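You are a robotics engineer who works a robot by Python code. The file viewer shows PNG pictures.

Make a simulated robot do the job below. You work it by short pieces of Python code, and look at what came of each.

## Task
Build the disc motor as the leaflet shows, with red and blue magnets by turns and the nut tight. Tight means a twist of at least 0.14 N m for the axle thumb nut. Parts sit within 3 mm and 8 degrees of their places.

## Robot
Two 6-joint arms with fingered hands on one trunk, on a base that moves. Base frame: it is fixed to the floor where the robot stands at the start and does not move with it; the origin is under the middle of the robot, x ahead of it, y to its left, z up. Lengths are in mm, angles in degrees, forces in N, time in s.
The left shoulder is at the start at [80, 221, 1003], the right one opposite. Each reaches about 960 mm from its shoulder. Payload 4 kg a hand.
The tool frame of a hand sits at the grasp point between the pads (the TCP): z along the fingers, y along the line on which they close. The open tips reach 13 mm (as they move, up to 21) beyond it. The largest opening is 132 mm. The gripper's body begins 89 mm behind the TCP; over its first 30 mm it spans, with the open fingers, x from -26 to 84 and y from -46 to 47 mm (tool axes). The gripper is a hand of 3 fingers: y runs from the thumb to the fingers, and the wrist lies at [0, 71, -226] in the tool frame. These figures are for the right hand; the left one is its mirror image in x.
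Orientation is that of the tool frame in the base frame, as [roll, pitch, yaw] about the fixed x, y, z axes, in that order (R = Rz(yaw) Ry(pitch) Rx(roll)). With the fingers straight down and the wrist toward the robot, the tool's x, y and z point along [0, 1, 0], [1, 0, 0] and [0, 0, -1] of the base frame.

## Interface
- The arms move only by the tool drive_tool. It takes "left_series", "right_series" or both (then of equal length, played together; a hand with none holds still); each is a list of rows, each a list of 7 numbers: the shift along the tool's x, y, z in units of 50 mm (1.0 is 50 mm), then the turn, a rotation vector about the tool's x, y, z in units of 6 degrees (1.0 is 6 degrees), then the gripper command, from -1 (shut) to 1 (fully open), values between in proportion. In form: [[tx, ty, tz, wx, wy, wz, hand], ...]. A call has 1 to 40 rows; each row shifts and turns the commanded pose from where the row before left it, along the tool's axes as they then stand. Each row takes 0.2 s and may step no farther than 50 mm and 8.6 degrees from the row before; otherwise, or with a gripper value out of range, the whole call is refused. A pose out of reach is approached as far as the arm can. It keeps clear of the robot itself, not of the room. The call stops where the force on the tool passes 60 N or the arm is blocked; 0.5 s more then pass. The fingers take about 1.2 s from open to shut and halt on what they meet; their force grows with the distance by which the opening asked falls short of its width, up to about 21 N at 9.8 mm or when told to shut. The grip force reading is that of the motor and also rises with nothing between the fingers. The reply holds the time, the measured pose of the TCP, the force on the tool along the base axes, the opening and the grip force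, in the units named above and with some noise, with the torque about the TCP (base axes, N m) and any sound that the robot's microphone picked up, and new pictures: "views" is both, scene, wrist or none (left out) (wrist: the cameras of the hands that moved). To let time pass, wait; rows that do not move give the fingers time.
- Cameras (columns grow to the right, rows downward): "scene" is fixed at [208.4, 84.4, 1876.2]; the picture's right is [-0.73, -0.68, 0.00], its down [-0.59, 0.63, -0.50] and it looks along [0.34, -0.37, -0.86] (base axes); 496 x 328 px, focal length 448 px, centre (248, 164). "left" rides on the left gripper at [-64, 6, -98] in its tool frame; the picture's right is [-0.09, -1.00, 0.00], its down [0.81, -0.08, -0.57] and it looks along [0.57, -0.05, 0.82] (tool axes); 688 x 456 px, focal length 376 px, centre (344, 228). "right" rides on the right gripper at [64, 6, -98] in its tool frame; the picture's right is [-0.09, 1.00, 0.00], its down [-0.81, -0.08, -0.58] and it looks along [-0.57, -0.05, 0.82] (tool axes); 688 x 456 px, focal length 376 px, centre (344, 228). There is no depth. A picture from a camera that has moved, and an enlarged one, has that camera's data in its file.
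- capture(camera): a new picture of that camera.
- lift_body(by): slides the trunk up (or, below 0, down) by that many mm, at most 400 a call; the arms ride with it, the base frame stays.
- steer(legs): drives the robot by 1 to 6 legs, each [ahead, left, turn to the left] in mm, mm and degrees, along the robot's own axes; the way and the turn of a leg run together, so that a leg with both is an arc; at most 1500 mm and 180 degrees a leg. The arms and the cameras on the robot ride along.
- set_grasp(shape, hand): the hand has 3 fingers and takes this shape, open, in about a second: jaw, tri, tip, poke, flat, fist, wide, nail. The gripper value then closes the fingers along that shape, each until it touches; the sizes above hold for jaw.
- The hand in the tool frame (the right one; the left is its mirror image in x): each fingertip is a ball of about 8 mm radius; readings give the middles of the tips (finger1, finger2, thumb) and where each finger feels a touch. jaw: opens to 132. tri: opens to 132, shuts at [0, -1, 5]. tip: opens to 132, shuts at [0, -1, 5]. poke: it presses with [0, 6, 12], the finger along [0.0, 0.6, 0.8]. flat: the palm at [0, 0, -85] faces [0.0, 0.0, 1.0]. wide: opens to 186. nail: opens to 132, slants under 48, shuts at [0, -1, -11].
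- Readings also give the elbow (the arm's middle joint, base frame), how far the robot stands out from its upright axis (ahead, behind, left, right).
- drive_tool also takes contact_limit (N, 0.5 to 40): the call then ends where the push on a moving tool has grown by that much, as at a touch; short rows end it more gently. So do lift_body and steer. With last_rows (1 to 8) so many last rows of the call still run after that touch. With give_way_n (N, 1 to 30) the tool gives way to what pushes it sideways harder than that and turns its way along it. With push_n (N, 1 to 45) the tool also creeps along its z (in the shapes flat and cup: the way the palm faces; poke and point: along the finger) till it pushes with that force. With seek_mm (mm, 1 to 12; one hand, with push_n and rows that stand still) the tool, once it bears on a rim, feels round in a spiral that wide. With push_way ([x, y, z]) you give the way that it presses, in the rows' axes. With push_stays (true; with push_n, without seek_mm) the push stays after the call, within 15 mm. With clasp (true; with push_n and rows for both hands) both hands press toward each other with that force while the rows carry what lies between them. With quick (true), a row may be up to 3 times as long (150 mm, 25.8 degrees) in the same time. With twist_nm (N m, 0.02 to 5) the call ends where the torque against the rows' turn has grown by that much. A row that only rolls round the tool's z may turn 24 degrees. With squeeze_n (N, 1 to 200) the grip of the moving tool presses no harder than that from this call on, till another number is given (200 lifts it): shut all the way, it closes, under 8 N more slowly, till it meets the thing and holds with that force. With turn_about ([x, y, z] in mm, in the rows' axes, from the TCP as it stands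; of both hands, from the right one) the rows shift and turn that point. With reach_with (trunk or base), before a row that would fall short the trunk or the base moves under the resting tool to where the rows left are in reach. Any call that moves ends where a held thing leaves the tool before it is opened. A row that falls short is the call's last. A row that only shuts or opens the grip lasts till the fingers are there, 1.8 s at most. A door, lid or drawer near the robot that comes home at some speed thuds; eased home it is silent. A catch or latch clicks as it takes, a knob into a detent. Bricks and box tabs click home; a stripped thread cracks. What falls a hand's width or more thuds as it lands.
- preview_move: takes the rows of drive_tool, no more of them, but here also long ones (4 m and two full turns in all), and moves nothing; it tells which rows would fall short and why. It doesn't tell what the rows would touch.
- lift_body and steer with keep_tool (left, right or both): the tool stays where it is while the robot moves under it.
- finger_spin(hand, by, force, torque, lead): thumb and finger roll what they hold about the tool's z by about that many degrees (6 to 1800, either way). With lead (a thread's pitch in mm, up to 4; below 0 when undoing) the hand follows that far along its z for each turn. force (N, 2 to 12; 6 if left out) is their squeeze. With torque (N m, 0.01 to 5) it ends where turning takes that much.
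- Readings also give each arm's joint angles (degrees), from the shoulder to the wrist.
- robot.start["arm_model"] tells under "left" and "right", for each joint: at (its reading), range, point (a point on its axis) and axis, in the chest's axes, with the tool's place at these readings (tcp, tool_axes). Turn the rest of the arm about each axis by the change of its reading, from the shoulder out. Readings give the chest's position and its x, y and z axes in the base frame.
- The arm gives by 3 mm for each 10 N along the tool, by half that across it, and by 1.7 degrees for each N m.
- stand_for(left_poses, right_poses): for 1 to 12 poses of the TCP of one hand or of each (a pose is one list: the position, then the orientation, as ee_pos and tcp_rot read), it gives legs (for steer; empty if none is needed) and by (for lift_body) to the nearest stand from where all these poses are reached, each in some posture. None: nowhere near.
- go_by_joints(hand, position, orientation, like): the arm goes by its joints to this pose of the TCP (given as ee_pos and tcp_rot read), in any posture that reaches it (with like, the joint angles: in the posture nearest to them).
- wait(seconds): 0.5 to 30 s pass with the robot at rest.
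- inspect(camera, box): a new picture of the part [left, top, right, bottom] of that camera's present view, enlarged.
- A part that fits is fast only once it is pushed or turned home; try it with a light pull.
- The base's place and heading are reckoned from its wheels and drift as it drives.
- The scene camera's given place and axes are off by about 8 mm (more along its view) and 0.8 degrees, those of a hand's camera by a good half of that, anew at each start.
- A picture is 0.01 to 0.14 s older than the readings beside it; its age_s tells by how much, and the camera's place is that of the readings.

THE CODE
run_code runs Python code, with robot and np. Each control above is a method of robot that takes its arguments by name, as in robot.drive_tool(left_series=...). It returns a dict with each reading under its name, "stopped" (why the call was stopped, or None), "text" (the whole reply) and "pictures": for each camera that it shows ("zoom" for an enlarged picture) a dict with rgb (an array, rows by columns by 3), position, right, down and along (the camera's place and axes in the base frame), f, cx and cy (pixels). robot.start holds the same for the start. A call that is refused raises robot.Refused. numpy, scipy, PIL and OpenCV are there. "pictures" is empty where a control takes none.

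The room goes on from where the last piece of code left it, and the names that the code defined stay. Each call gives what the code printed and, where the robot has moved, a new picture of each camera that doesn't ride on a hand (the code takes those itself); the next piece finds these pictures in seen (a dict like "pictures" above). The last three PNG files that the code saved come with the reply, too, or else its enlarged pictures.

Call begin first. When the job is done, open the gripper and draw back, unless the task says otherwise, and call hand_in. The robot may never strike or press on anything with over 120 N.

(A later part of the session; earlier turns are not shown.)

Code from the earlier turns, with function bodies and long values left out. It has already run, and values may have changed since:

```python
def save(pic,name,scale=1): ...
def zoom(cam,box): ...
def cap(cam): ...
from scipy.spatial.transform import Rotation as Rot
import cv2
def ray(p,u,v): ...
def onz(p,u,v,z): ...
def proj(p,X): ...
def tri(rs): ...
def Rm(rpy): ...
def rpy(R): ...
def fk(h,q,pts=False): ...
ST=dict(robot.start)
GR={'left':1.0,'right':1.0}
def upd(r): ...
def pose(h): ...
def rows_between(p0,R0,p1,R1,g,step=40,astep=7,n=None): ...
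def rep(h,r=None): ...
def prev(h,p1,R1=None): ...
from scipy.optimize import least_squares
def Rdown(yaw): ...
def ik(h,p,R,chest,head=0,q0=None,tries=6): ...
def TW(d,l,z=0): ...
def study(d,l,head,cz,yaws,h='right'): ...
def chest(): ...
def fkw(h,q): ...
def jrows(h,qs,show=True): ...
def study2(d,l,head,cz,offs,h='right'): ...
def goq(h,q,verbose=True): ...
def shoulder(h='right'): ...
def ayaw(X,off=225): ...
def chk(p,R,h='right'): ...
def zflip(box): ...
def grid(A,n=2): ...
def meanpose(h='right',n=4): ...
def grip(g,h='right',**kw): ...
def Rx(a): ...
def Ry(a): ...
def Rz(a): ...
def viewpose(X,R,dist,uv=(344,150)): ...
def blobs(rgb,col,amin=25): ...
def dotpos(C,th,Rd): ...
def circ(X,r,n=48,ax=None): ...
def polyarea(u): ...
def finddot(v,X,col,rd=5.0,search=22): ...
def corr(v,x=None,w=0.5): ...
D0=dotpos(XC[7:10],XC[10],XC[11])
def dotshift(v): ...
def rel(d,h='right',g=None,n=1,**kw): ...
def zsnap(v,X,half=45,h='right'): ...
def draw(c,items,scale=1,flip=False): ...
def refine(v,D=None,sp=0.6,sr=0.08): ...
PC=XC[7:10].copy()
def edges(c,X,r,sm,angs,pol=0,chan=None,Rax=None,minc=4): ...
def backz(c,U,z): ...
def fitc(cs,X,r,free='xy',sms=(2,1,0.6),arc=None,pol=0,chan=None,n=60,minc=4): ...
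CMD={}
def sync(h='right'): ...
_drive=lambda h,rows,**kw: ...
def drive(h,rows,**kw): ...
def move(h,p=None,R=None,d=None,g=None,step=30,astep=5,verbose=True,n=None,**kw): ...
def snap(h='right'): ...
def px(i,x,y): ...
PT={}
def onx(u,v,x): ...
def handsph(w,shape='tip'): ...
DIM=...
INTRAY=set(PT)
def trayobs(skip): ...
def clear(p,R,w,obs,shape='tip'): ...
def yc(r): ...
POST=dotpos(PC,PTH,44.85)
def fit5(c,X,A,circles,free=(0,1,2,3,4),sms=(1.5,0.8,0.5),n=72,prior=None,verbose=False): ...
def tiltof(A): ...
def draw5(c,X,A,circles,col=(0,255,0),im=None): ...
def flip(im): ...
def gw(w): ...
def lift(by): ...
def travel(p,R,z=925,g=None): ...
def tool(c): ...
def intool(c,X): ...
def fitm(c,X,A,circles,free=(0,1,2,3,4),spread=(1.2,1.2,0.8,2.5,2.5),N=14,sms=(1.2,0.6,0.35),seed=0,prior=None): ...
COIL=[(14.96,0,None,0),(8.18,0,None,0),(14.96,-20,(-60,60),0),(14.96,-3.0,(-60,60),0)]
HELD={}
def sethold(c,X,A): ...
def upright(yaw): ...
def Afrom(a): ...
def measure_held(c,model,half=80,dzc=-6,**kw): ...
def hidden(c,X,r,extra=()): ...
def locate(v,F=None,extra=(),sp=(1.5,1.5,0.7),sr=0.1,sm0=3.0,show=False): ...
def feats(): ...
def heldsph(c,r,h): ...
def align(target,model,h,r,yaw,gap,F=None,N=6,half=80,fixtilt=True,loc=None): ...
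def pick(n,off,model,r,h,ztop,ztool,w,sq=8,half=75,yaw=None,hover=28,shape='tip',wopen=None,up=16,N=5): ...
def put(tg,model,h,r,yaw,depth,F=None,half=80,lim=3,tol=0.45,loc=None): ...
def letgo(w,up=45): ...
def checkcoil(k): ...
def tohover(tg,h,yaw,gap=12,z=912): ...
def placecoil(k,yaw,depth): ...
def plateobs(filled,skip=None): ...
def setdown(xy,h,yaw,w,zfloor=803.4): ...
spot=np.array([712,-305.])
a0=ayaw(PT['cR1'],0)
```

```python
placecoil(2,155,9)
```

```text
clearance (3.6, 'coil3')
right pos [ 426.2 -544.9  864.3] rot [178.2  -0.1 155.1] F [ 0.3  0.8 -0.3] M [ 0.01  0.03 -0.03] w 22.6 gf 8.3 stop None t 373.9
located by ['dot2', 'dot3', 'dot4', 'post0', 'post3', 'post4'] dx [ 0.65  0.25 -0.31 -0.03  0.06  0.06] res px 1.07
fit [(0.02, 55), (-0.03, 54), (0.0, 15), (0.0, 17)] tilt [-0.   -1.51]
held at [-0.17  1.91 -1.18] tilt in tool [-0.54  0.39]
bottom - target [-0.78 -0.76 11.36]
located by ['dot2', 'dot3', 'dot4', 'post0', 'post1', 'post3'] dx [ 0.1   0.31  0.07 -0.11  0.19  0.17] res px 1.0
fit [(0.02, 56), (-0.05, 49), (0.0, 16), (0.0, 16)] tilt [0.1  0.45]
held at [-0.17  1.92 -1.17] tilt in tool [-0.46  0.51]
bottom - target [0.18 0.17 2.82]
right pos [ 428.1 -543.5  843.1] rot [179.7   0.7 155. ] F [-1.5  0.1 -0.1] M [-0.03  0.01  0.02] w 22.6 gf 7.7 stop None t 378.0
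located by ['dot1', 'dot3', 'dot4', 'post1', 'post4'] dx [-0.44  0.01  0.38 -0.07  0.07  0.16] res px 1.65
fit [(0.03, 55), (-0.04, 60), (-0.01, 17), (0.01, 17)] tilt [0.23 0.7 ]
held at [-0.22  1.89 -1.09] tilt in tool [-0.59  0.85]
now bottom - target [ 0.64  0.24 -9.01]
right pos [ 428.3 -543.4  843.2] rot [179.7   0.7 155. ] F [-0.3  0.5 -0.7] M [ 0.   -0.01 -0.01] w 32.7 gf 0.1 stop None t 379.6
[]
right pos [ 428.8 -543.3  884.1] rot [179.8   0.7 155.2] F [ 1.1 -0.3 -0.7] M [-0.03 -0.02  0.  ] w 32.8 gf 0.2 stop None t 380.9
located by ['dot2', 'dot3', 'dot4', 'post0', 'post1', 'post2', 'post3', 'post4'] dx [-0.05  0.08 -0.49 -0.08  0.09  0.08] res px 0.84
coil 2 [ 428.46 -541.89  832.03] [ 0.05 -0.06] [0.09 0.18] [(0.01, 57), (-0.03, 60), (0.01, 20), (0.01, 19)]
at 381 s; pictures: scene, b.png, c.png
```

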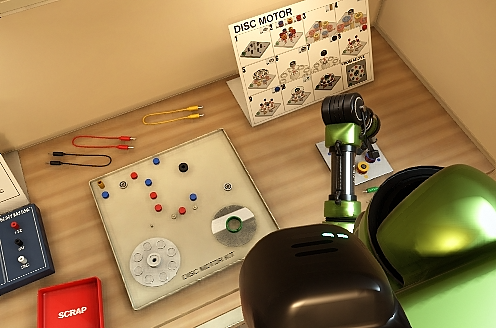

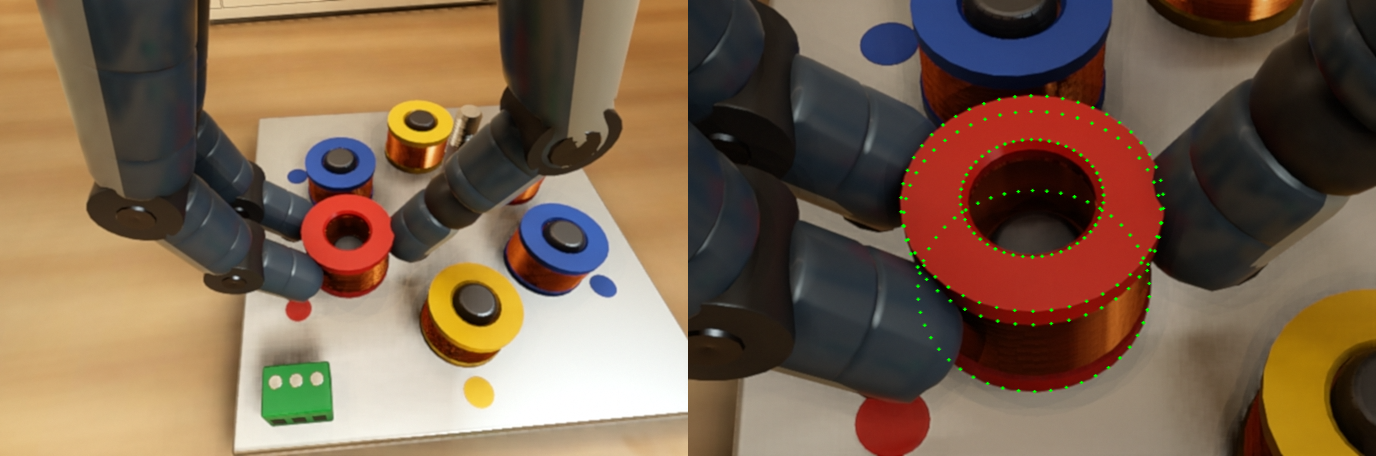

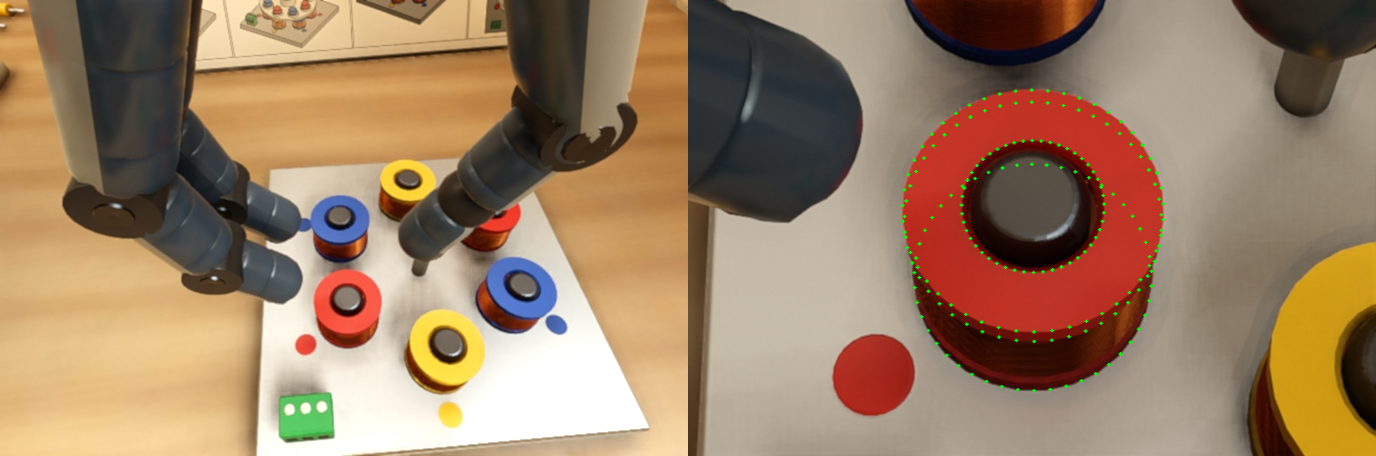

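```python
def fitrob(z,X,r,pol=0,arc=None,sm0=2.0,N=5,spread=1.0):
    rs=np.random.RandomState(1);best=None
    for i in range(N):
        f,e,frac=fitc(z,X+(0 if i==0 else np.r_[rs.randn(2)*spread,0]),r,'xy',sms=(sm0,0.9,0.4) if i==0 else (1.0,0.5,0.3),pol=pol,arc=arc,minc=1.2)
        if best is None or frac-e>best[2]-best[1]: best=(f,e,frac)
        if frac>0.92: break
    return best
FE={'coil%d'%k:[np.r_[POST[k][:2],832.0],14.96] for k in range(6)}
FE.update({'dot%d'%k:[np.r_[D0[k][:2],812.6],4.95] for k in range(6)})
FE['axle']=[np.r_[PC[:2],872.4],2.97]
SV=[];SO=[];ims=[]
move('right',d=[0,0,25],g=gw(100),verbose=False)
for yaw,ty,dist,uv in[(155,0,200,(344,190)),(180,0,200,(344,190)),(170,15,205,(344,290)),(170,-18,215,(344,150)),(135,0,205,(344,190))]:
    R=Rdown(yaw)@Ry(ty);p=viewpose(np.r_[PC[:2],825],R,dist,uv);p[2]=max(p[2],900);print(p,chk(p,R))
    move('right',p,R,verbose=False);v=snap();c=corr(v);SV.append(c)
    for nm,(X,r) in FE.items():
        u=proj(c,X);hw=376*(r+4)/np.linalg.norm(X-c['position'])
        if not(hw*.7<u[0]<688-hw*.7 and hw*.7<u[1]<456-hw*.7) or hidden(c,X,r)>0.1: continue
        z=zsnap(c,X,max(38,int(hw)));f,e,frac=fitrob(z,X,r)
        if frac>0.85: SO.append((len(SV)-1,nm,proj(c,f[:3])))
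        if nm=='axle': ims.append(cv2.resize(flip(draw5(z,f[:3],np.eye(3),[(r,0)])),(458,304)));print('axle',f,e,frac)
names=sorted(set(o[1] for o in SO));print([(n,sum(o[1]==n for o in SO)) for n in names])
def mkc(c,x):
    Rc=np.array([c['right'],c['down'],c['along']]).T
    R2=Rot.from_rotvec(np.radians(x[3:])).as_matrix()@Rc;o=dict(c);o.update(position=c['position']+x[:3],right=R2[:,0],down=R2[:,1],along=R2[:,2]);return o
def unpack(x):
    P={n:np.r_[FE[n][0][:2]+x[3+2*i:5+2*i],FE[n][0][2]+x[{'c':0,'d':1,'a':2}[n[0]]]] for i,n in enumerate(names)}
    return P,x[3+2*len(names):].reshape(-1,6)
def res(x):
    P,E=unpack(x);cs=[mkc(c,e) for c,e in zip(SV,E)]
    return np.r_[np.concatenate([proj(cs[i],P[n])-u for i,n,u in SO])/0.1,(E/[.6,.6,.6,.12,.12,.12]).ravel(),x[:3+2*len(names)]/1.0]
s=least_squares(res,np.zeros(3+2*len(names)+6*len(SV)),loss='soft_l1');P,E=unpack(s.x)
print('rms px',np.sqrt((res(s.x)[:2*len(SO)]**2).mean())*0.1);print(E)
for n in names: print(n,P[n],P[n]-FE[n][0])
print('coil mean',np.mean([P['coil%d'%k] for k in range(6)],0))
save(grid(ims,3),'a.png');save(flip(SV[1]['rgb']),'b.png',1.5)
```

```text
[ 402.73 -569.99  901.34] ([44.0, 10.0, 106.0, -34.0, -93.0, -128.0], 'elbow z', 1010, 'depth', 316)
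axle [ 432.02 -587.5   872.4     2.97] 0.021 1.0
[ 398.45 -583.82  901.34] ([48.0, 8.0, 108.0, -20.0, -82.0, -152.0], 'elbow z', 1007, 'depth', 301)
axle [ 431.36 -587.03  872.4     2.97] 0.014 1.0
[ 370.43 -568.65  900.  ] ([43.0, 11.0, 103.0, -37.0, -92.0, -148.0], 'elbow z', 1011, 'depth', 319)
axle [ 431.62 -586.58  872.4     2.97] 0.013 1.0
[ 382.38 -576.27  913.04] ([56.0, 1.0, 117.0, -9.0, -76.0, -141.0], 'elbow z', 998, 'depth', 260)
axle [ 432.46 -586.91  872.4     2.97] 0.034 1.0
[ 408.58 -559.17  905.7 ] ([41.0, 13.0, 103.0, -42.0, -106.0, -112.0], 'elbow z', 1016, 'depth', 333)
axle [ 432.57 -587.04  872.4     2.97] 0.016 1.0
[('axle', 5), ('coil0', 5), ('coil1', 5), ('coil2', 5), ('coil3', 5), ('coil4', 5), ('coil5', 5), ('dot1', 1), ('dot2', 5), ('dot3', 5), ('dot4', 5), ('dot5', 1)]
rms px 0.022105385594277896
[[ 0.21  0.61 -0.24  0.03  0.04 -0.03]
 [ 0.29  0.23  0.28  0.03 -0.01 -0.  ]
 [-0.29 -0.36  0.45  0.08 -0.07  0.07]
 [-0.13  0.03 -0.46 -0.01 -0.02  0.  ]
 [-0.42  0.17 -0.54 -0.06  0.01 -0.02]]
axle [ 431.91 -586.76  872.38] [ 0.12 -0.2  -0.02]
coil0 [ 472.65 -606.21  832.86] [ 0.45 -0.22  0.86]
coil1 [ 468.78 -561.4   832.86] [-0.04 -0.13  0.86]
coil2 [ 428.29 -542.    832.86] [-0.12 -0.17  0.86]
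coil3 [ 391.22 -566.84  832.86] [-0.14  0.27  0.86]
coil4 [ 395.04 -612.17  832.86] [ 0.3  -0.33  0.86]
coil5 [ 435.41 -631.54  832.86] [ 0.26 -0.26  0.86]
dot1 [ 487.93 -548.39  813.06] [ 0.03 -0.15  0.46]
dot2 [ 426.77 -518.9   813.06] [ 0.11 -0.1   0.46]
dot3 [ 370.6  -557.18  813.06] [ 0.06 -0.07  0.46]
dot4 [ 375.62 -624.94  813.06] [-0.04 -0.08  0.46]
dot5 [ 436.72 -654.37  813.06] [-0.18 -0.05  0.46]
coil mean [ 431.9  -586.69  832.86]
at 393 s; pictures: scene, a.png, b.png
```

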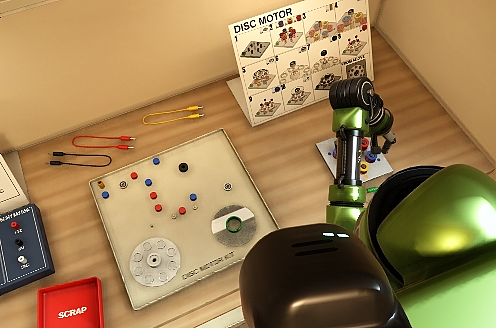

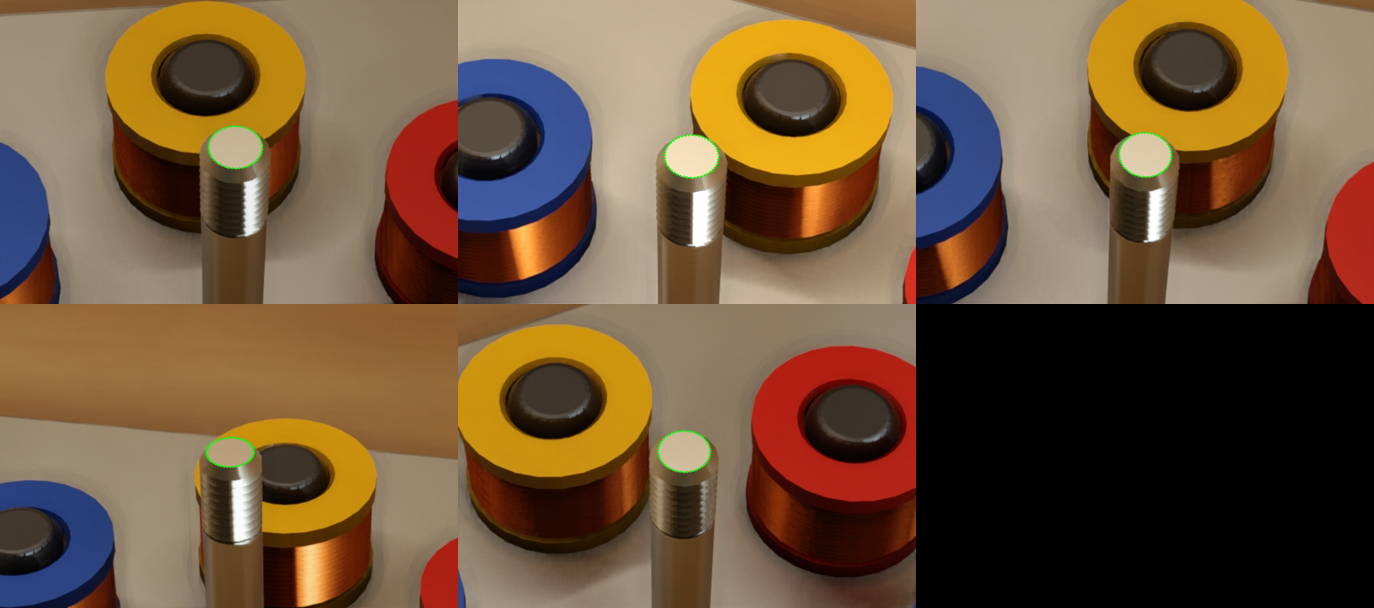

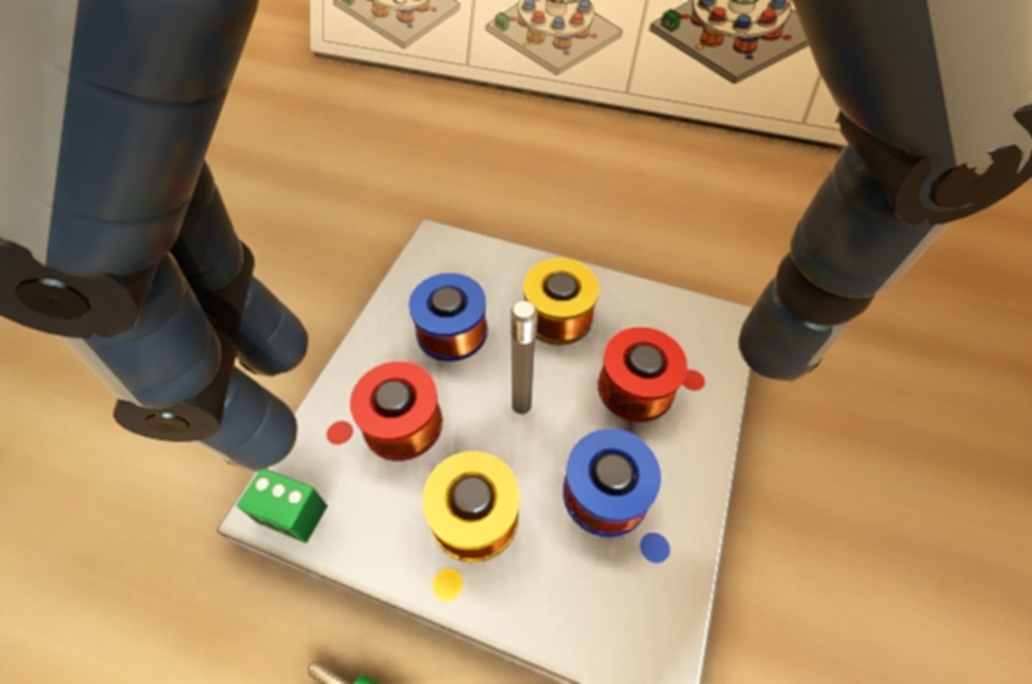

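```python
LM={n:[P[n],FE[n][1]] for n in names}
for k in range(6): LM['coil%d'%k][1]=14.9
AX=P['axle'].copy()
def locate2(v,extra=(),use=None,sp=(2,2,0.8),quiet=False,occl=None,sm0=2.5):
    c=corr(v) if 'Rc' in v else v;ob=[]
    for nm,(X,r) in LM.items():
        if use is not None and not any(nm.startswith(u) for u in use): continue
        u=proj(c,X);hw=376*(r+4)/np.linalg.norm(X-c['position'])
        if not(hw*.5<u[0]<688-hw*.5 and hw*.5<u[1]<456-hw*.5) or hidden(c,X,r,extra)>0.25: continue
        if occl is not None and occl(c,X,r): continue
        z=zsnap(c,X,max(38,int(hw)));f,e,frac=fitrob(z,X,r,sm0=sm0)
        if frac>0.68: ob.append((nm,X,proj(c,f[:3])))
    if not ob: c=dict(c);c['n']=0;print('no landmarks');return c
    rs=lambda x:np.concatenate([proj(mkc(c,x),X)-u for n_,X,u in ob])
    s=least_squares(lambda x:np.r_[rs(x)/0.1,x[:3]/np.array(sp),x[3:]/0.1],np.zeros(6),loss='soft_l1')
    o=mkc(c,s.x);o['n']=len(ob);o['dx']=s.x
    if not quiet: print('located by',[b[0] for b in ob],'dx',s.x,'res px',np.round(np.abs(rs(s.x)).max(),2))
    return o
X=TW(700,60,960);R=Rdown(ayaw(X,225));move('right',d=[0,0,25],verbose=False);move('right',X,R,step=35)
lift(-80)
n='sp';a0=ayaw(PT[n],0)
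for off in range(196,256,6):
    R=Rdown(a0+off);p=np.r_[PT[n][:2],826]-R@[0,3,0];print(off,clear(p,R,20,trayobs(n)),chk(p,R))
```

```text
right pos [ 672.2 -208.5  956.7] rot [-179.9   -0.2 -140.6] F [-0.6  0.6 -0.1] M [ 0.02 -0.02 -0.02] w 101.0 gf 0.1 stop None t 397.3
trunk [144.7, 72.2, 1291.7] None
196 (0.6, 'mB4') None
202 (0.3, 'mB4') None
208 (0.4, 'mB4') ([-24.0, 62.0, 18.0, -40.0, -68.0, -101.0], 'elbow z', 1147, 'depth', 510)
214 (0.2, 'rim') ([-24.0, 57.0, 28.0, -37.0, -68.0, -110.0], 'elbow z', 1118, 'depth', 500)
220 (-0.1, 'rim') ([-23.0, 54.0, 34.0, -35.0, -66.0, -117.0], 'elbow z', 1102, 'depth', 494)
226 (-0.3, 'rim') ([-23.0, 52.0, 38.0, -32.0, -64.0, -124.0], 'elbow z', 1091, 'depth', 489)
232 (-0.3, 'rim') ([-23.0, 50.0, 41.0, -29.0, -62.0, -131.0], 'elbow z', 1081, 'depth', 485)
238 (-0.4, 'rim') ([-22.0, 49.0, 43.0, -25.0, -61.0, -139.0], 'elbow z', 1074, 'depth', 483)
244 (-0.4, 'rim') ([-22.0, 48.0, 45.0, -21.0, -59.0, -146.0], 'elbow z', 1069, 'depth', 481)
250 (-0.3, 'rim') ([-21.0, 47.0, 47.0, -17.0, -57.0, -154.0], 'elbow z', 1064, 'depth', 480)
at 399 s; pictures: scene
```

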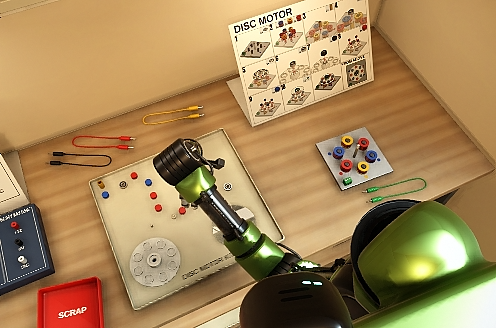

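```python
R=Rdown(a0+236);p=np.r_[PT['sp'][:2],858]-R@[0,3,0]
travel(p,R,g=gw(30),z=900)
v=snap();c=corr(v);z=zsnap(c,np.r_[PT['sp'][:2],818],45)
SPv1=z
f=fitc(z,np.r_[879,-55,828],6,'xyr',arc=(80,280),sms=(2.5,1.5,.6));print(f)
z2=zsnap(c,np.r_[PT['mB4'][:2],810],38);z3=zsnap(c,np.r_[PT['be2'][:2],808],38)
save(grid([flip(c['rgb']),flip(draw5(z,f[0][:3],np.eye(3),[(f[0][3],0),(f[0][3],-25)])),flip(z2['rgb']),flip(z3['rgb'])]),'a.png')
```

```text
right pos [882.8 -54.8 858.6] rot [ 179.8   -0.1 -115.4] F [ 0.4  0.1 -0.1] M [-0.01  0.01  0.  ] w 28.4 gf 0.0 stop None t 403.0
(array([879.97, -54.73, 828.  ,   4.86]), 0.01, 1.0)
at 404 s; pictures: scene, a.png
```

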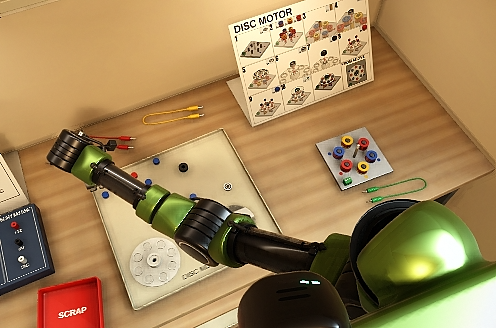

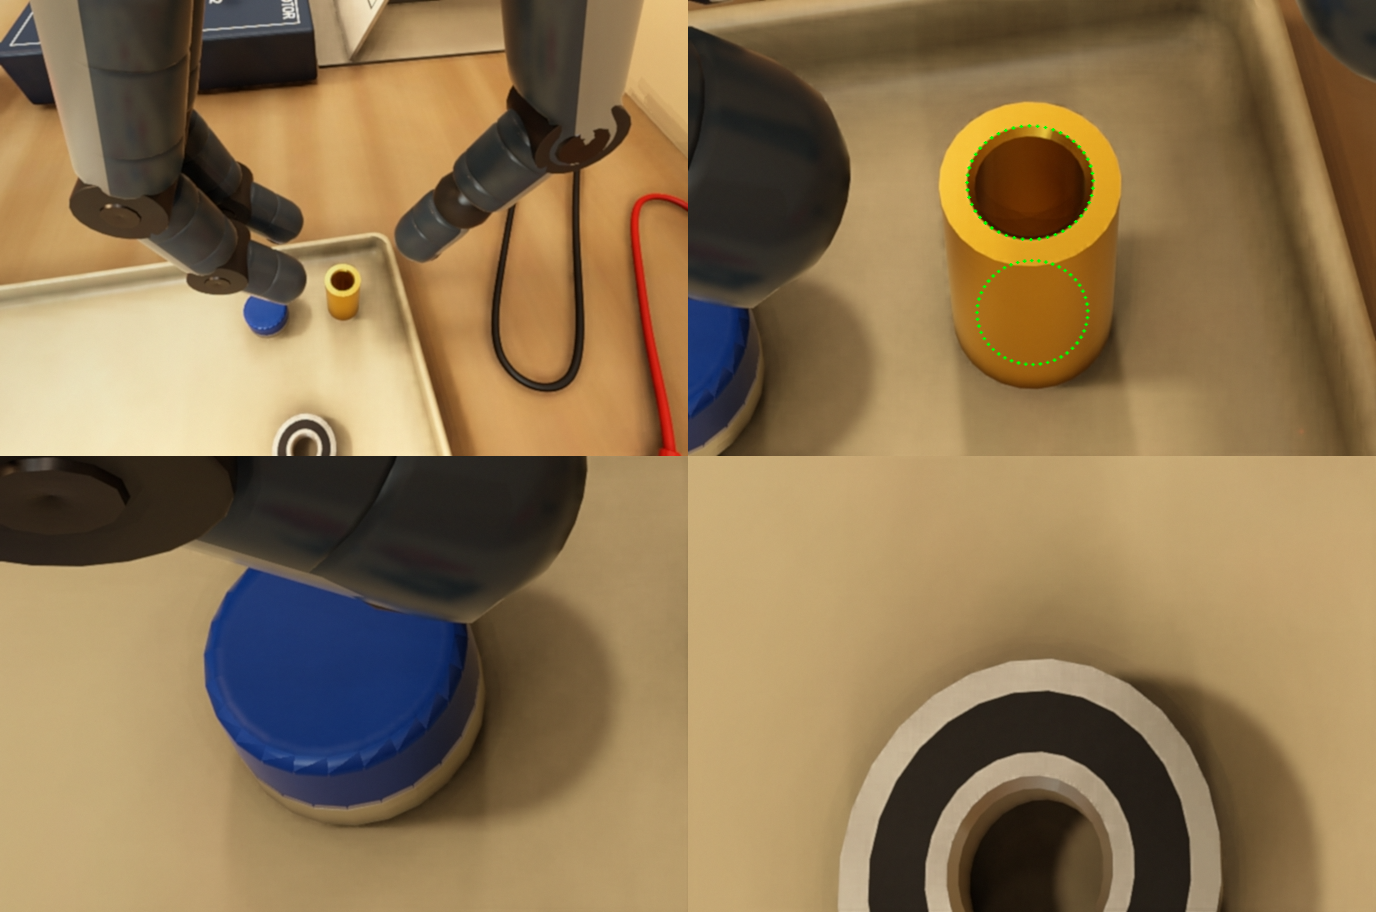

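```python
f1=fitc(z,f[0][:3],7,'r',sms=(0.8,.4));f3=fitc(z,f[0][:3]-[0,0,24],f1[0][3],'z',arc=(-60,60),sms=(2,1,.5));print(f1,f3)
hs=828-f3[0][2]
SPC=[(f1[0][3],0,None,0),(f[0][3],0,None,0),(f1[0][3],-hs,(-75,75),0)]
PT['sp']=np.r_[f[0][:2],828];DIM['sp']=(7,828)
print(yc(7))
travel.__defaults__=(850,None)
pick('sp',236,SPC,7,hs,828,-0.5,21,sq=6,half=60,wopen=26)
travel.__defaults__=(912,None)
```

```text
(array([879.97, -54.73, 828.  ,   7.01]), 0.013, 1.0) (array([879.97, -54.73, 802.92,   7.01]), 0.018, 0.78)
3.0
clearance (1.1, 'rim')
right pos [883.6 -55.8 856.8] rot [ 179.8   -0.1 -115.4] F [-0.2  0.  -0.1] M [-0.03 -0.01 -0.05] w 26.0 gf 0.1 stop None t 404.3
seen [879.31 -54.71 828.51] [(0.0, 60), (-0.01, 60), (0.0, 21)] in tool [ 1.04  4.11 27.11]
seen [878.53 -55.   828.77] [(0.0, 60), (-0.01, 60), (0.0, 23)] in tool [-0.38  2.86 11.84]
right pos [882.  -57.2 830.4] rot [ 179.8   -0.1 -115.4] F [ 0.7 -0.5  1. ] M [-0.01 -0.05  0.02] w 20.5 gf 0.1 stop stopped in row 4 (right hand): the force on the tool changed by as much as was asked; the commanded pose now lies on the row's line, as far along as the tool got t 407.9
Traceback (most recent call last):
  File "code65", line 7, in <module>
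    pick('sp',236,SPC,7,hs,828,-0.5,21,sq=6,half=60,wopen=26)
    ~~~~^^^^^^^^^^^^^^^^^^^^^^^^^^^^^^^^^^^^^^^^^^^^^^^^^^^^^
  File "code52", line 19, in pick
    save(grid([flip(cap('right')['rgb']),im0]),'a.png');raise Exception('touched on the way down')
                                                        ^^^^^^^^^^^^^^^^^^^^^^^^^^^^^^^^^^^^^^^^^^
Exception: touched on the way down
at 408 s; pictures: scene, a.png
```

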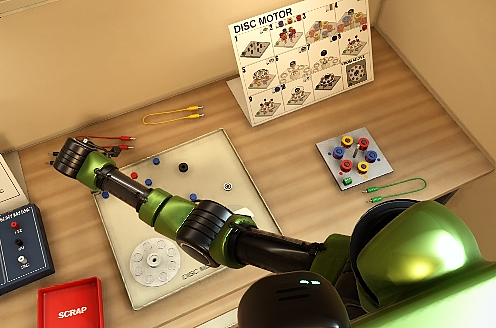

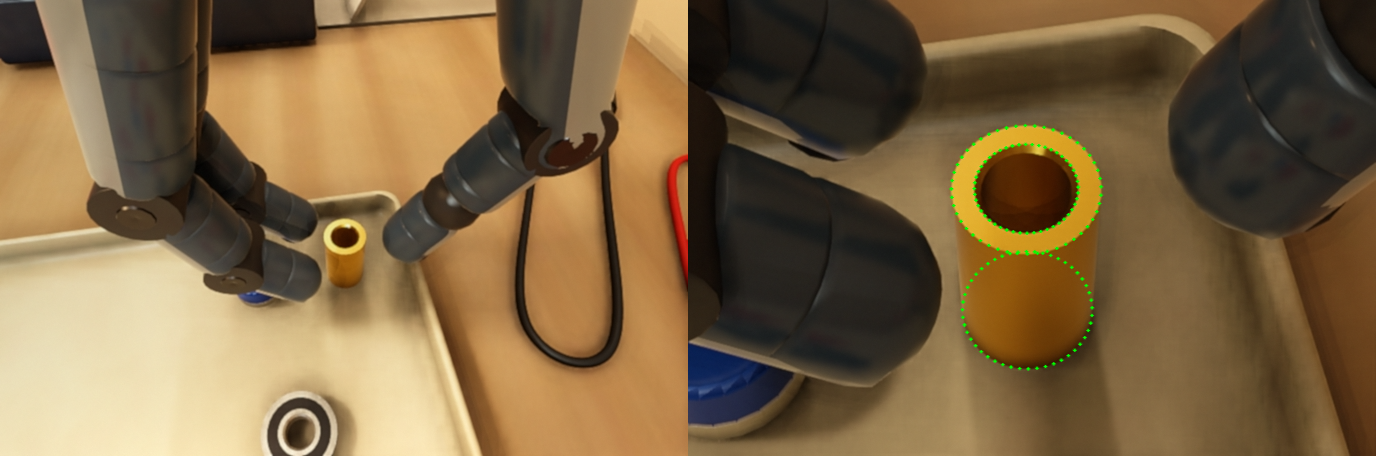

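```python
print(ST.get('right_touch'),ST['right_fingertips'])
r=upd(robot.wait(seconds=0.5));print([l for l in r['text'].split('\n') if 'touch' in l or 'right_mean' in l])
v=snap();c=corr(v);z=zsnap(c,PT['sp']-[0,0,8],60)
X,A,q=fitm(z,np.array([878.5,-55,828.7]),np.eye(3),SPC,free=(0,1,2));print(X,q,intool(c,X))
save(grid([flip(c['rgb']),flip(draw5(z,X,A,SPC))]),'a.png')
```

```text
[None, None, [-2.9, -21.1, 14.8]] [[12.1, 17.8, 5.3], [-11.8, 17.7, 4.8], [0.3, -20.2, 4.0]]
['right_mean force: [0.25, -0.25, 1.42]', 'right_touch: [-, -, [-3.8, -21.2, 15.3]]']
[878.95 -54.51 828.43] [(0.01, 60), (-0.01, 60), (-0.01, 22)] [-0.34  2.41  2.02]
at 409 s; pictures: scene, a.png
```

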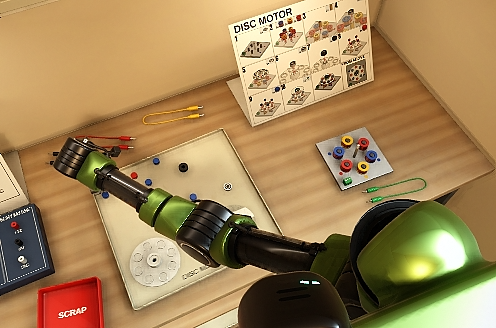

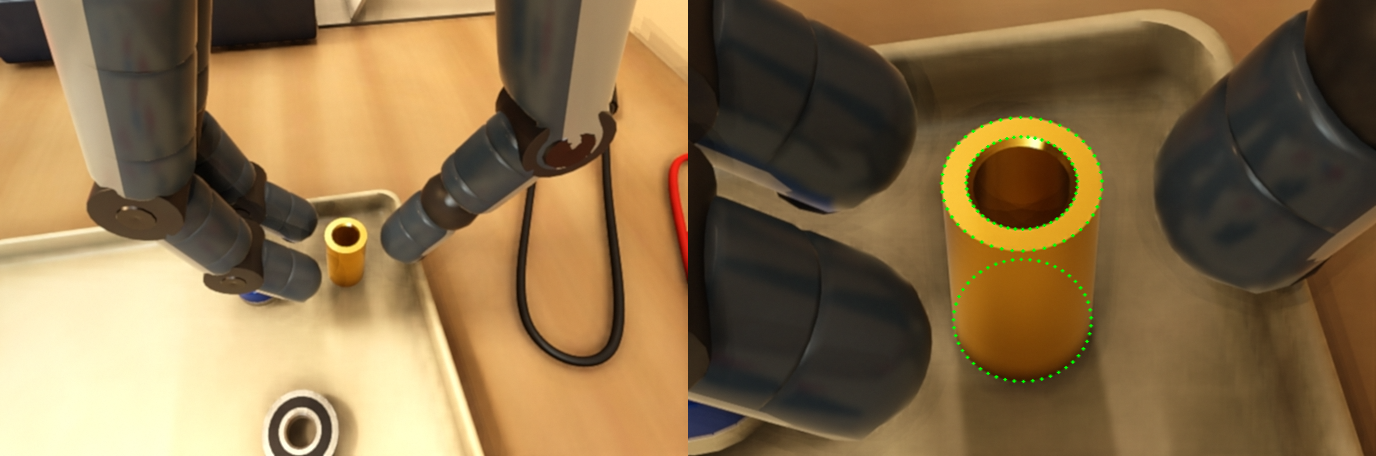

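```python
pt,Rt=tool(c)
move('right',d=np.array([0,0,2.5])+Rt@[-0.3,0.6,0],step=3)
r=grip(gw(15));rep('right',r);print(ST['right_fingertips'],r.get('right_touch'))
v=snap();c=corr(v);z=zsnap(c,PT['sp']-[0,0,8],60)
X,A,q=fitm(z,X,np.eye(3),SPC,free=(0,1,2));t=intool(c,X);print(X,q,t)
r=move('right',d=[0,0,-(t[2]+1.0)],step=1.5,contact_limit=2);print(r.get('right_touch'))
v=snap();c=corr(v);z=zsnap(c,PT['sp']-[0,0,8],60)
X,A,q=fitm(z,X,np.eye(3),SPC,free=(0,1,2));t=intool(c,X);print(X,q,t)
save(grid([flip(c['rgb']),flip(draw5(z,X,A,SPC))]),'a.png')
```

```text
right pos [880.9 -55.9 833.4] rot [ 179.8   -0.1 -115.4] F [ 0.2 -0.7 -0.1] M [ 0.02 -0.02  0.03] w 20.6 gf 0.0 stop None t 409.5
right pos [881.  -55.9 833.7] rot [ 179.8   -0.1 -115.4] F [-0.4 -0.5 -0.4] M [0.01 0.02 0.  ] w 16.1 gf 0.1 stop None t 410.3
[[12.9, 15.4, 5.3], [-12.1, 15.9, 4.9], [0.1, -16.0, 4.3]] None
[878.8  -55.04 828.69] [(0.01, 60), (-0.01, 60), (-0.0, 20)] [0.45 2.08 4.84]
right pos [881.1 -55.2 828.3] rot [ 179.8   -0.1 -115.4] F [-0.2 -0.5 -0.4] M [-0.04  0.01  0.02] w 16.4 gf 0.0 stop None t 412.3
None
[879.13 -54.71 828.31] [(0.0, 60), (-0.01, 60), (0.0, 19)] [ 0.2   2.25 -1.55]
at 413 s; pictures: scene, a.png
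```

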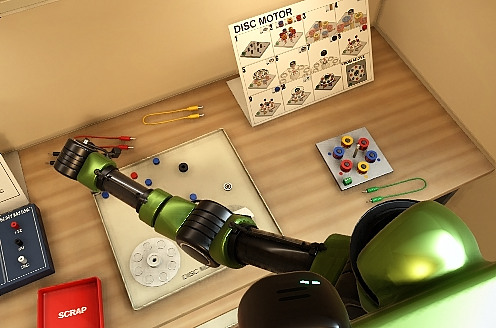

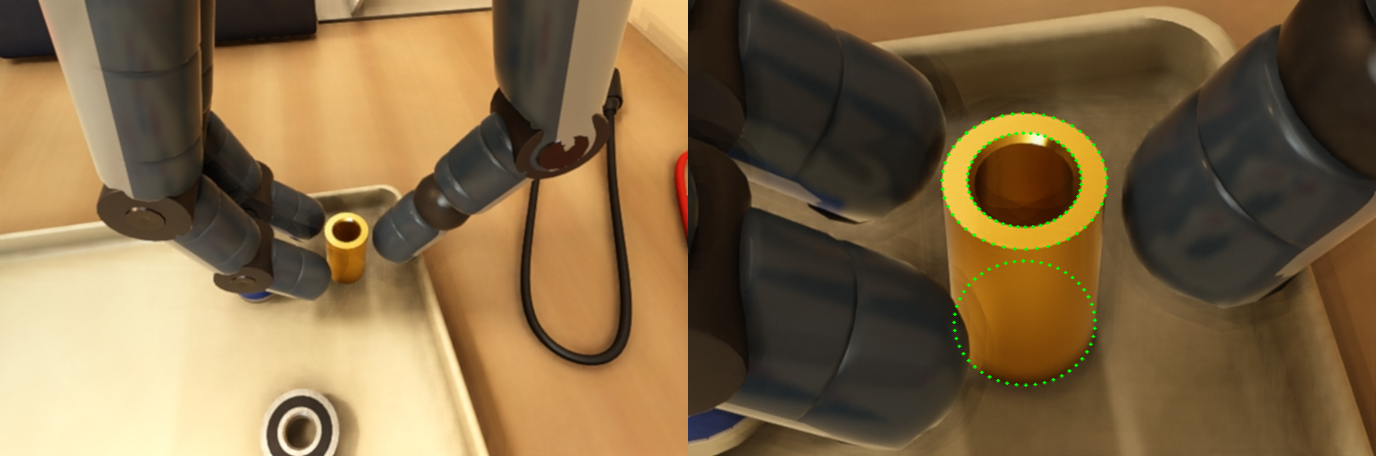

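```python
r=grip(-1,squeeze_n=4);rep('right',r);print(ST['right_fingertips'],r.get('right_touch'))
r=move('right',d=[0,0,18],step=5);print(r.get('right_touch'))
INTRAY.discard('sp');HELD['X']=np.array([0,4,-1.5]);HELD['a']=np.array([0,0,-1.])
v=snap();c=corr(v);X,A,im=measure_held(c,SPC,half=60,dzc=-8,N=24,spread=(1.2,1.2,.8,4,4))
save(grid([flip(c['rgb']),im]),'a.png')
```

```text
right pos [881.1 -55.4 828.1] rot [ 179.8   -0.1 -115.4] F [ 1.1  0.  -1. ] M [-0.02  0.02 -0.03] w 5.2 gf 3.8 stop None t 414.0
[[11.5, 10.0, 4.2], [-11.3, 9.4, 4.6], [-0.2, -10.4, 3.2]] [[5.9, 5.7, 4.6], [-5.1, 6.2, 5.0], [1.0, -4.2, 4.2]]
right pos [881.  -54.6 845.2] rot [ 179.8   -0.1 -115.4] F [0.6 0.1 1.2] M [-0.02  0.   -0.03] w 3.9 gf 4.1 stop None t 415.3
[[6.6, 5.0, 4.8], [-6.1, 5.1, 4.7], [0.3, -4.0, 4.3]]
fit [(0.01, 60), (-0.03, 60), (0.0, 15)] tilt [-4.17  1.58]
held at [ 0.57  4.39 -1.98] tilt in tool [0.43 4.62]
at 416 s; pictures: scene, a.png
```

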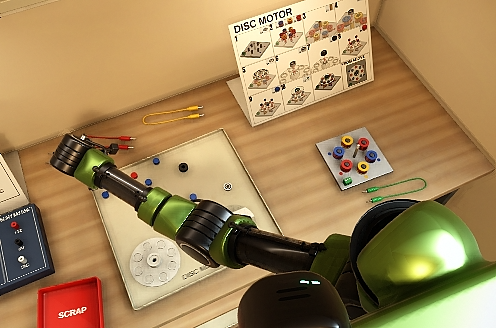

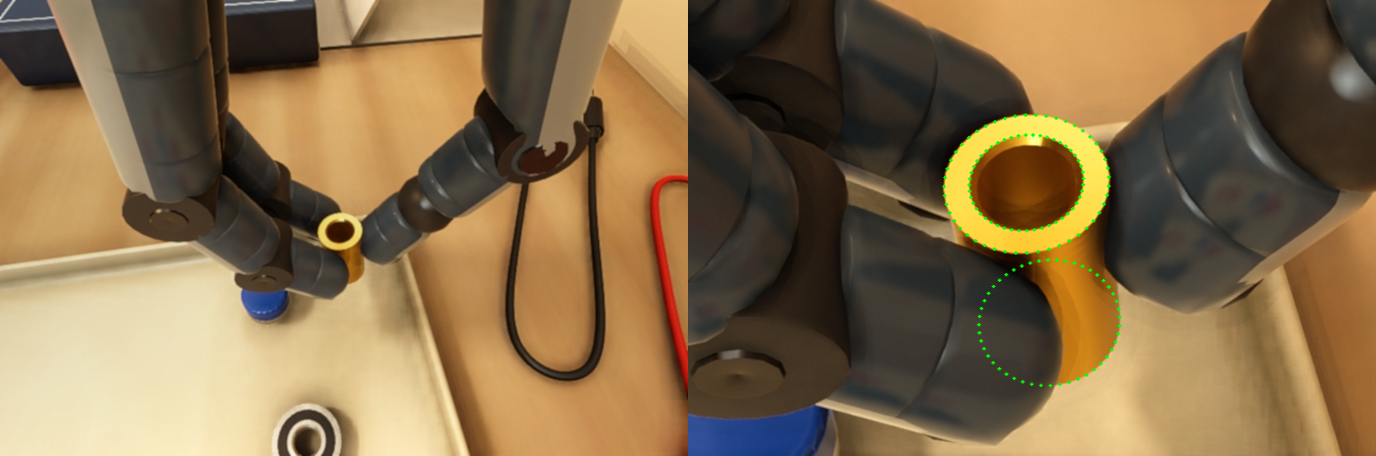

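```python
SPC=[(6.98,0,None,0),(4.84,0,None,0),(6.98,-25,(-80,80),0)]
YA=175
tohover(AX,25,YA,gap=12,z=928)
locA=lambda r,h: (lambda v: locate2(v,extra=heldsph(corr(v),r,h)))
c,e,p1,R1,im=align(AX,SPC,25,7,YA,5,half=60,loc=locA(7,25),N=14)
move('right',p1,R1,step=5)
c,e,p1,R1,im2=align(AX,SPC,25,7,YA,3,half=60,loc=locA(7,25),N=14)
save(grid([flip(c['rgb']),im2]),'a.png')
```

```text
off the command by [-4.39  2.31 -2.9 ]
  off the command by [-3.09  2.51 -1.55]
right pos [ 429.  -588.5  905.5] rot [175.3  -0.4 174.7] F [-0.5  0.3  1.1] M [0. 0. 0.] w 3.8 gf 4.0 stop None t 423.3
located by ['coil2', 'coil3', 'coil4', 'coil5', 'dot2', 'dot4'] dx [-0.38  0.21  0.14  0.02 -0.    0.01] res px 0.04
fit [(0.02, 60), (-0.02, 60), (0.01, 11)] tilt [ 0.05 -0.24]
held at [ 0.91  4.28 -2.41] tilt in tool [0.27 4.5 ]
bottom - target [-3.65  3.65 10.86]
right pos [ 432.  -589.6  899.1] rot [175.3  -0.4 174.7] F [-0.1  0.2 -0.6] M [-0.01  0.02  0.01] w 3.8 gf 3.3 stop None t 424.6
  off the command by [-3.72  4.97 -2.11]
located by ['coil2', 'coil3', 'coil4', 'coil5', 'dot2', 'dot4', 'dot5'] dx [ 0.17 -0.56 -0.57 -0.01 -0.06  0.07] res px 0.14
fit [(0.02, 60), (-0.02, 60), (-0.0, 13)] tilt [-0.17 -0.02]
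held at [ 0.82  4.28 -2.28] tilt in tool [0.48 4.71]
bottom - target [ 0.24 -0.19  4.61]
at 425 s; pictures: scene, a.png
```

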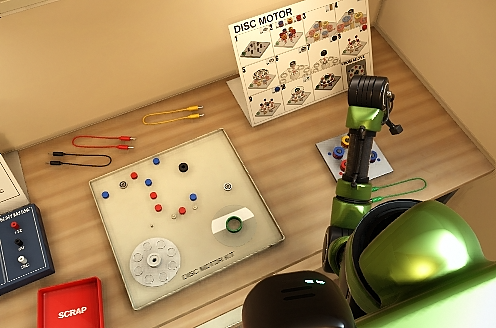

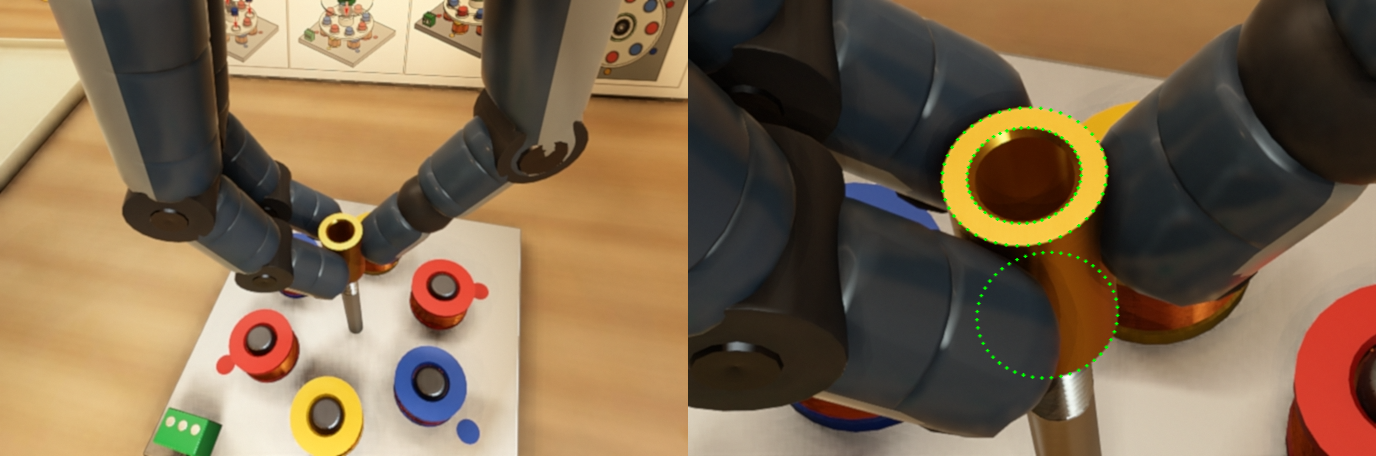

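```python
def resync(c,h='right'):
    pt,Rt=tool(c);CMD[h]=[pt.copy(),Rt.copy()]
resync(c)
r=move('right',d=[-0.15,0.1,-4.6-14],step=2,contact_limit=2)
v=snap();c=locA(7,25)(v);X,A,im=measure_held(c,SPC,N=10,half=60,dzc=-8);print(X-A[:,2]*25-AX)
save(grid([flip(c['rgb']),im]),'a.png')
```

```text
right pos [ 432.4 -590.7  881.8] rot [175.3  -0.4 174.7] F [ 0.6 -0.1 -0.7] M [-0.01  0.    0.01] w 3.8 gf 3.9 stop None t 427.5
located by ['coil2', 'coil3', 'coil4', 'coil5', 'dot2', 'dot4'] dx [-0.3   0.14 -0.65  0.05 -0.05  0.07] res px 0.18
fit [(0.02, 60), (-0.02, 60), (-0.0, 14)] tilt [-0.12  0.1 ]
held at [ 0.86  4.31 -2.32] tilt in tool [0.41 4.81]
[  0.06   0.52 -14.05]
at 428 s; pictures: scene, a.png
```

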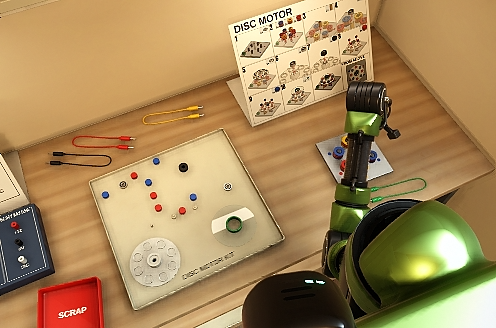

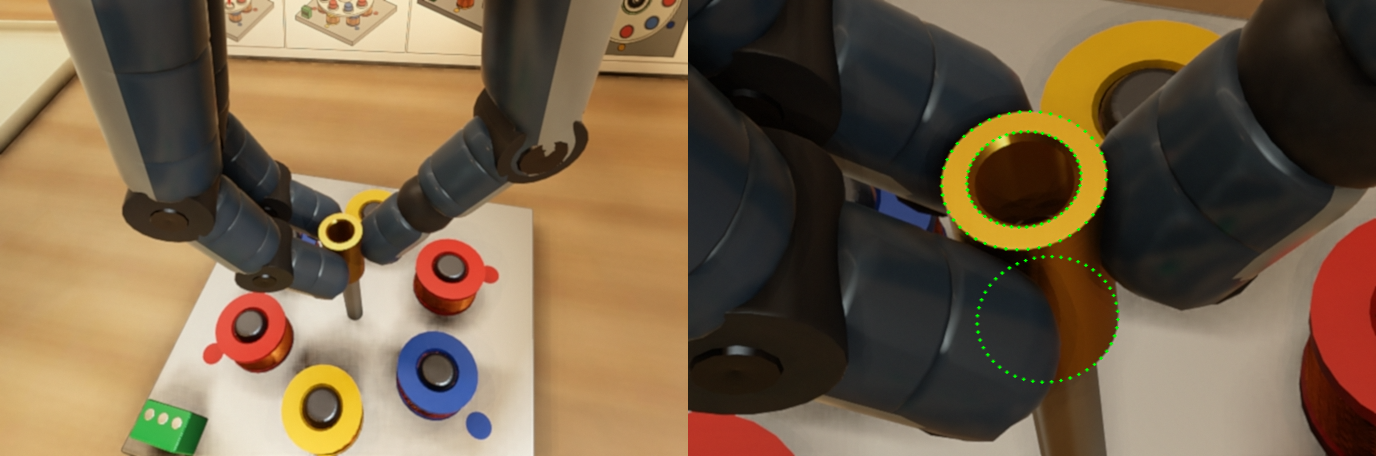

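```python
r=move('right',d=[0,0,-36],step=3,contact_limit=2.5)
rr=grip(gw(20));rep('right',rr);print([l for l in rr['text'].split('\n') if 'sound' in l or 'touch' in l])
rr=move('right',d=[0,0,20],step=5,contact_limit=3)
rr=move('right',d=[0,0,30],step=10,g=gw(60))
v=snap();c=locate2(v);resync(c);z=zsnap(c,np.r_[AX[:2],835],55)
X,A,q=fitm(z,np.r_[AX[:2],838],np.eye(3),SPC,free=(0,1,2),N=8);print(X,X[:2]-AX[:2],q)
save(grid([flip(c['rgb']),flip(draw5(z,X,A,SPC))]),'a.png')
```

```text
right pos [ 433.  -589.5  845.2] rot [175.3  -0.4 174.7] F [-0.7 -1.5  1. ] M [ 0.02  0.03 -0.01] w 3.9 gf 4.1 stop None t 430.9
right pos [ 433.2 -589.   845.1] rot [175.3  -0.4 174.7] F [ 0.7 -0.3  0. ] M [ 0.02 -0.01  0.  ] w 19.4 gf 0.0 stop None t 432.0
[]
right pos [ 432.8 -589.3  864.6] rot [175.3  -0.4 174.7] F [ 0.7 -0.3  0.2] M [ 0.   -0.01  0.03] w 19.6 gf 0.1 stop None t 433.3
right pos [ 432.1 -589.   895.4] rot [175.3  -0.4 174.7] F [ 0.4 -0.6 -0.2] M [0.01 0.02 0.01] w 59.2 gf 0.1 stop None t 434.5
located by ['axle', 'coil0', 'coil1', 'coil2', 'coil3', 'coil4', 'coil5', 'dot2', 'dot4'] dx [ 0.64 -0.82 -0.02  0.02 -0.05  0.08] res px 0.03
[ 431.94 -586.66  837.65] [0.03 0.1 ] [(0.02, 51), (-0.02, 43), (-0.02, 26)]
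at 435 s; pictures: scene, a.png
```

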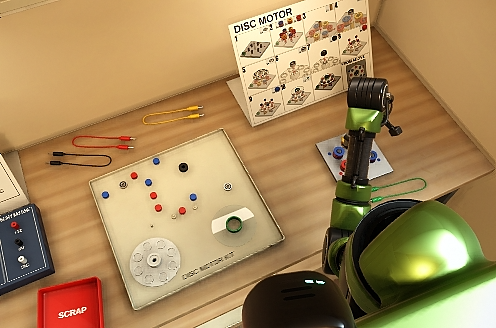

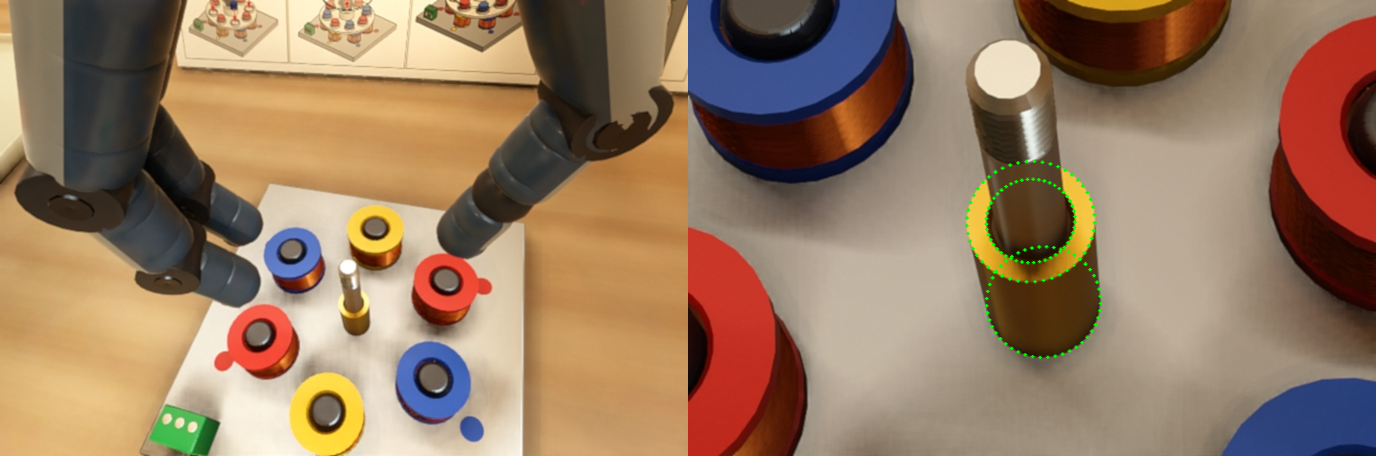

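```python
LM['spacer']=[np.r_[AX[:2],837.7],6.98]
def shape(s):
    r=upd(robot.set_grasp(shape=s,hand='right'));GR['right']=1.0
n='be1';R=Rdown(ayaw(PT[n],215))
move('right',d=[0,0,25],verbose=False)
shape('nail')
p=np.r_[PT[n][:2],835]-R@[0,2,0]
travel(p,R,g=gw(33))
v=snap();c=corr(v);resync(c);z=zsnap(c,np.r_[PT[n][:2],808],48)
ZF=803.3
f=fitc(z,np.r_[627,-283,ZF+7],11,'xyr',arc=(70,290),sms=(1.5,1,.5));print(f)
rr=[fitc(z,f[0][:3],r0,'r',sms=(0.6,.3)) for r0 in(11,9.3,6,4.8)];print(rr)
fb=fitc(z,f[0][:3]-[0,0,7],f[0][3],'z',arc=(-60,60),sms=(1.5,.5));print(fb)
save(grid([flip(c['rgb']),flip(draw5(z,f[0][:3],np.eye(3),[(x[0][3],0) for x in rr]+[(f[0][3],-7)]))]),'a.png');print(ST['right_fingertips'])
```

```text
right pos [ 627.1 -285.8  834.6] rot [-179.8   -0.1 -160.6] F [0.4 0.5 0.2] M [ 0.02 -0.01 -0.02] w 34.3 gf 0.0 stop None t 440.8
(array([ 627.52, -283.32,  810.3 ,   10.17]), 0.07, 0.65)
[(array([ 627.52, -283.32,  810.3 ,   10.81]), 0.176, 0.28), (array([ 627.52, -283.32,  810.3 ,    9.25]), 0.183, 0.22), (array([ 627.52, -283.32,  810.3 ,    5.62]), 0.128, 0.58), (array([ 627.52, -283.32,  810.3 ,    5.14]), 0.124, 0.73)]
(array([ 627.52, -283.32,  801.81,   10.17]), 0.256, 0.45)
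[[12.3, 24.5, -10.5], [-12.0, 25.1, -11.6], [0.3, -26.4, -12.5]]
at 441 s; pictures: scene, a.png
```

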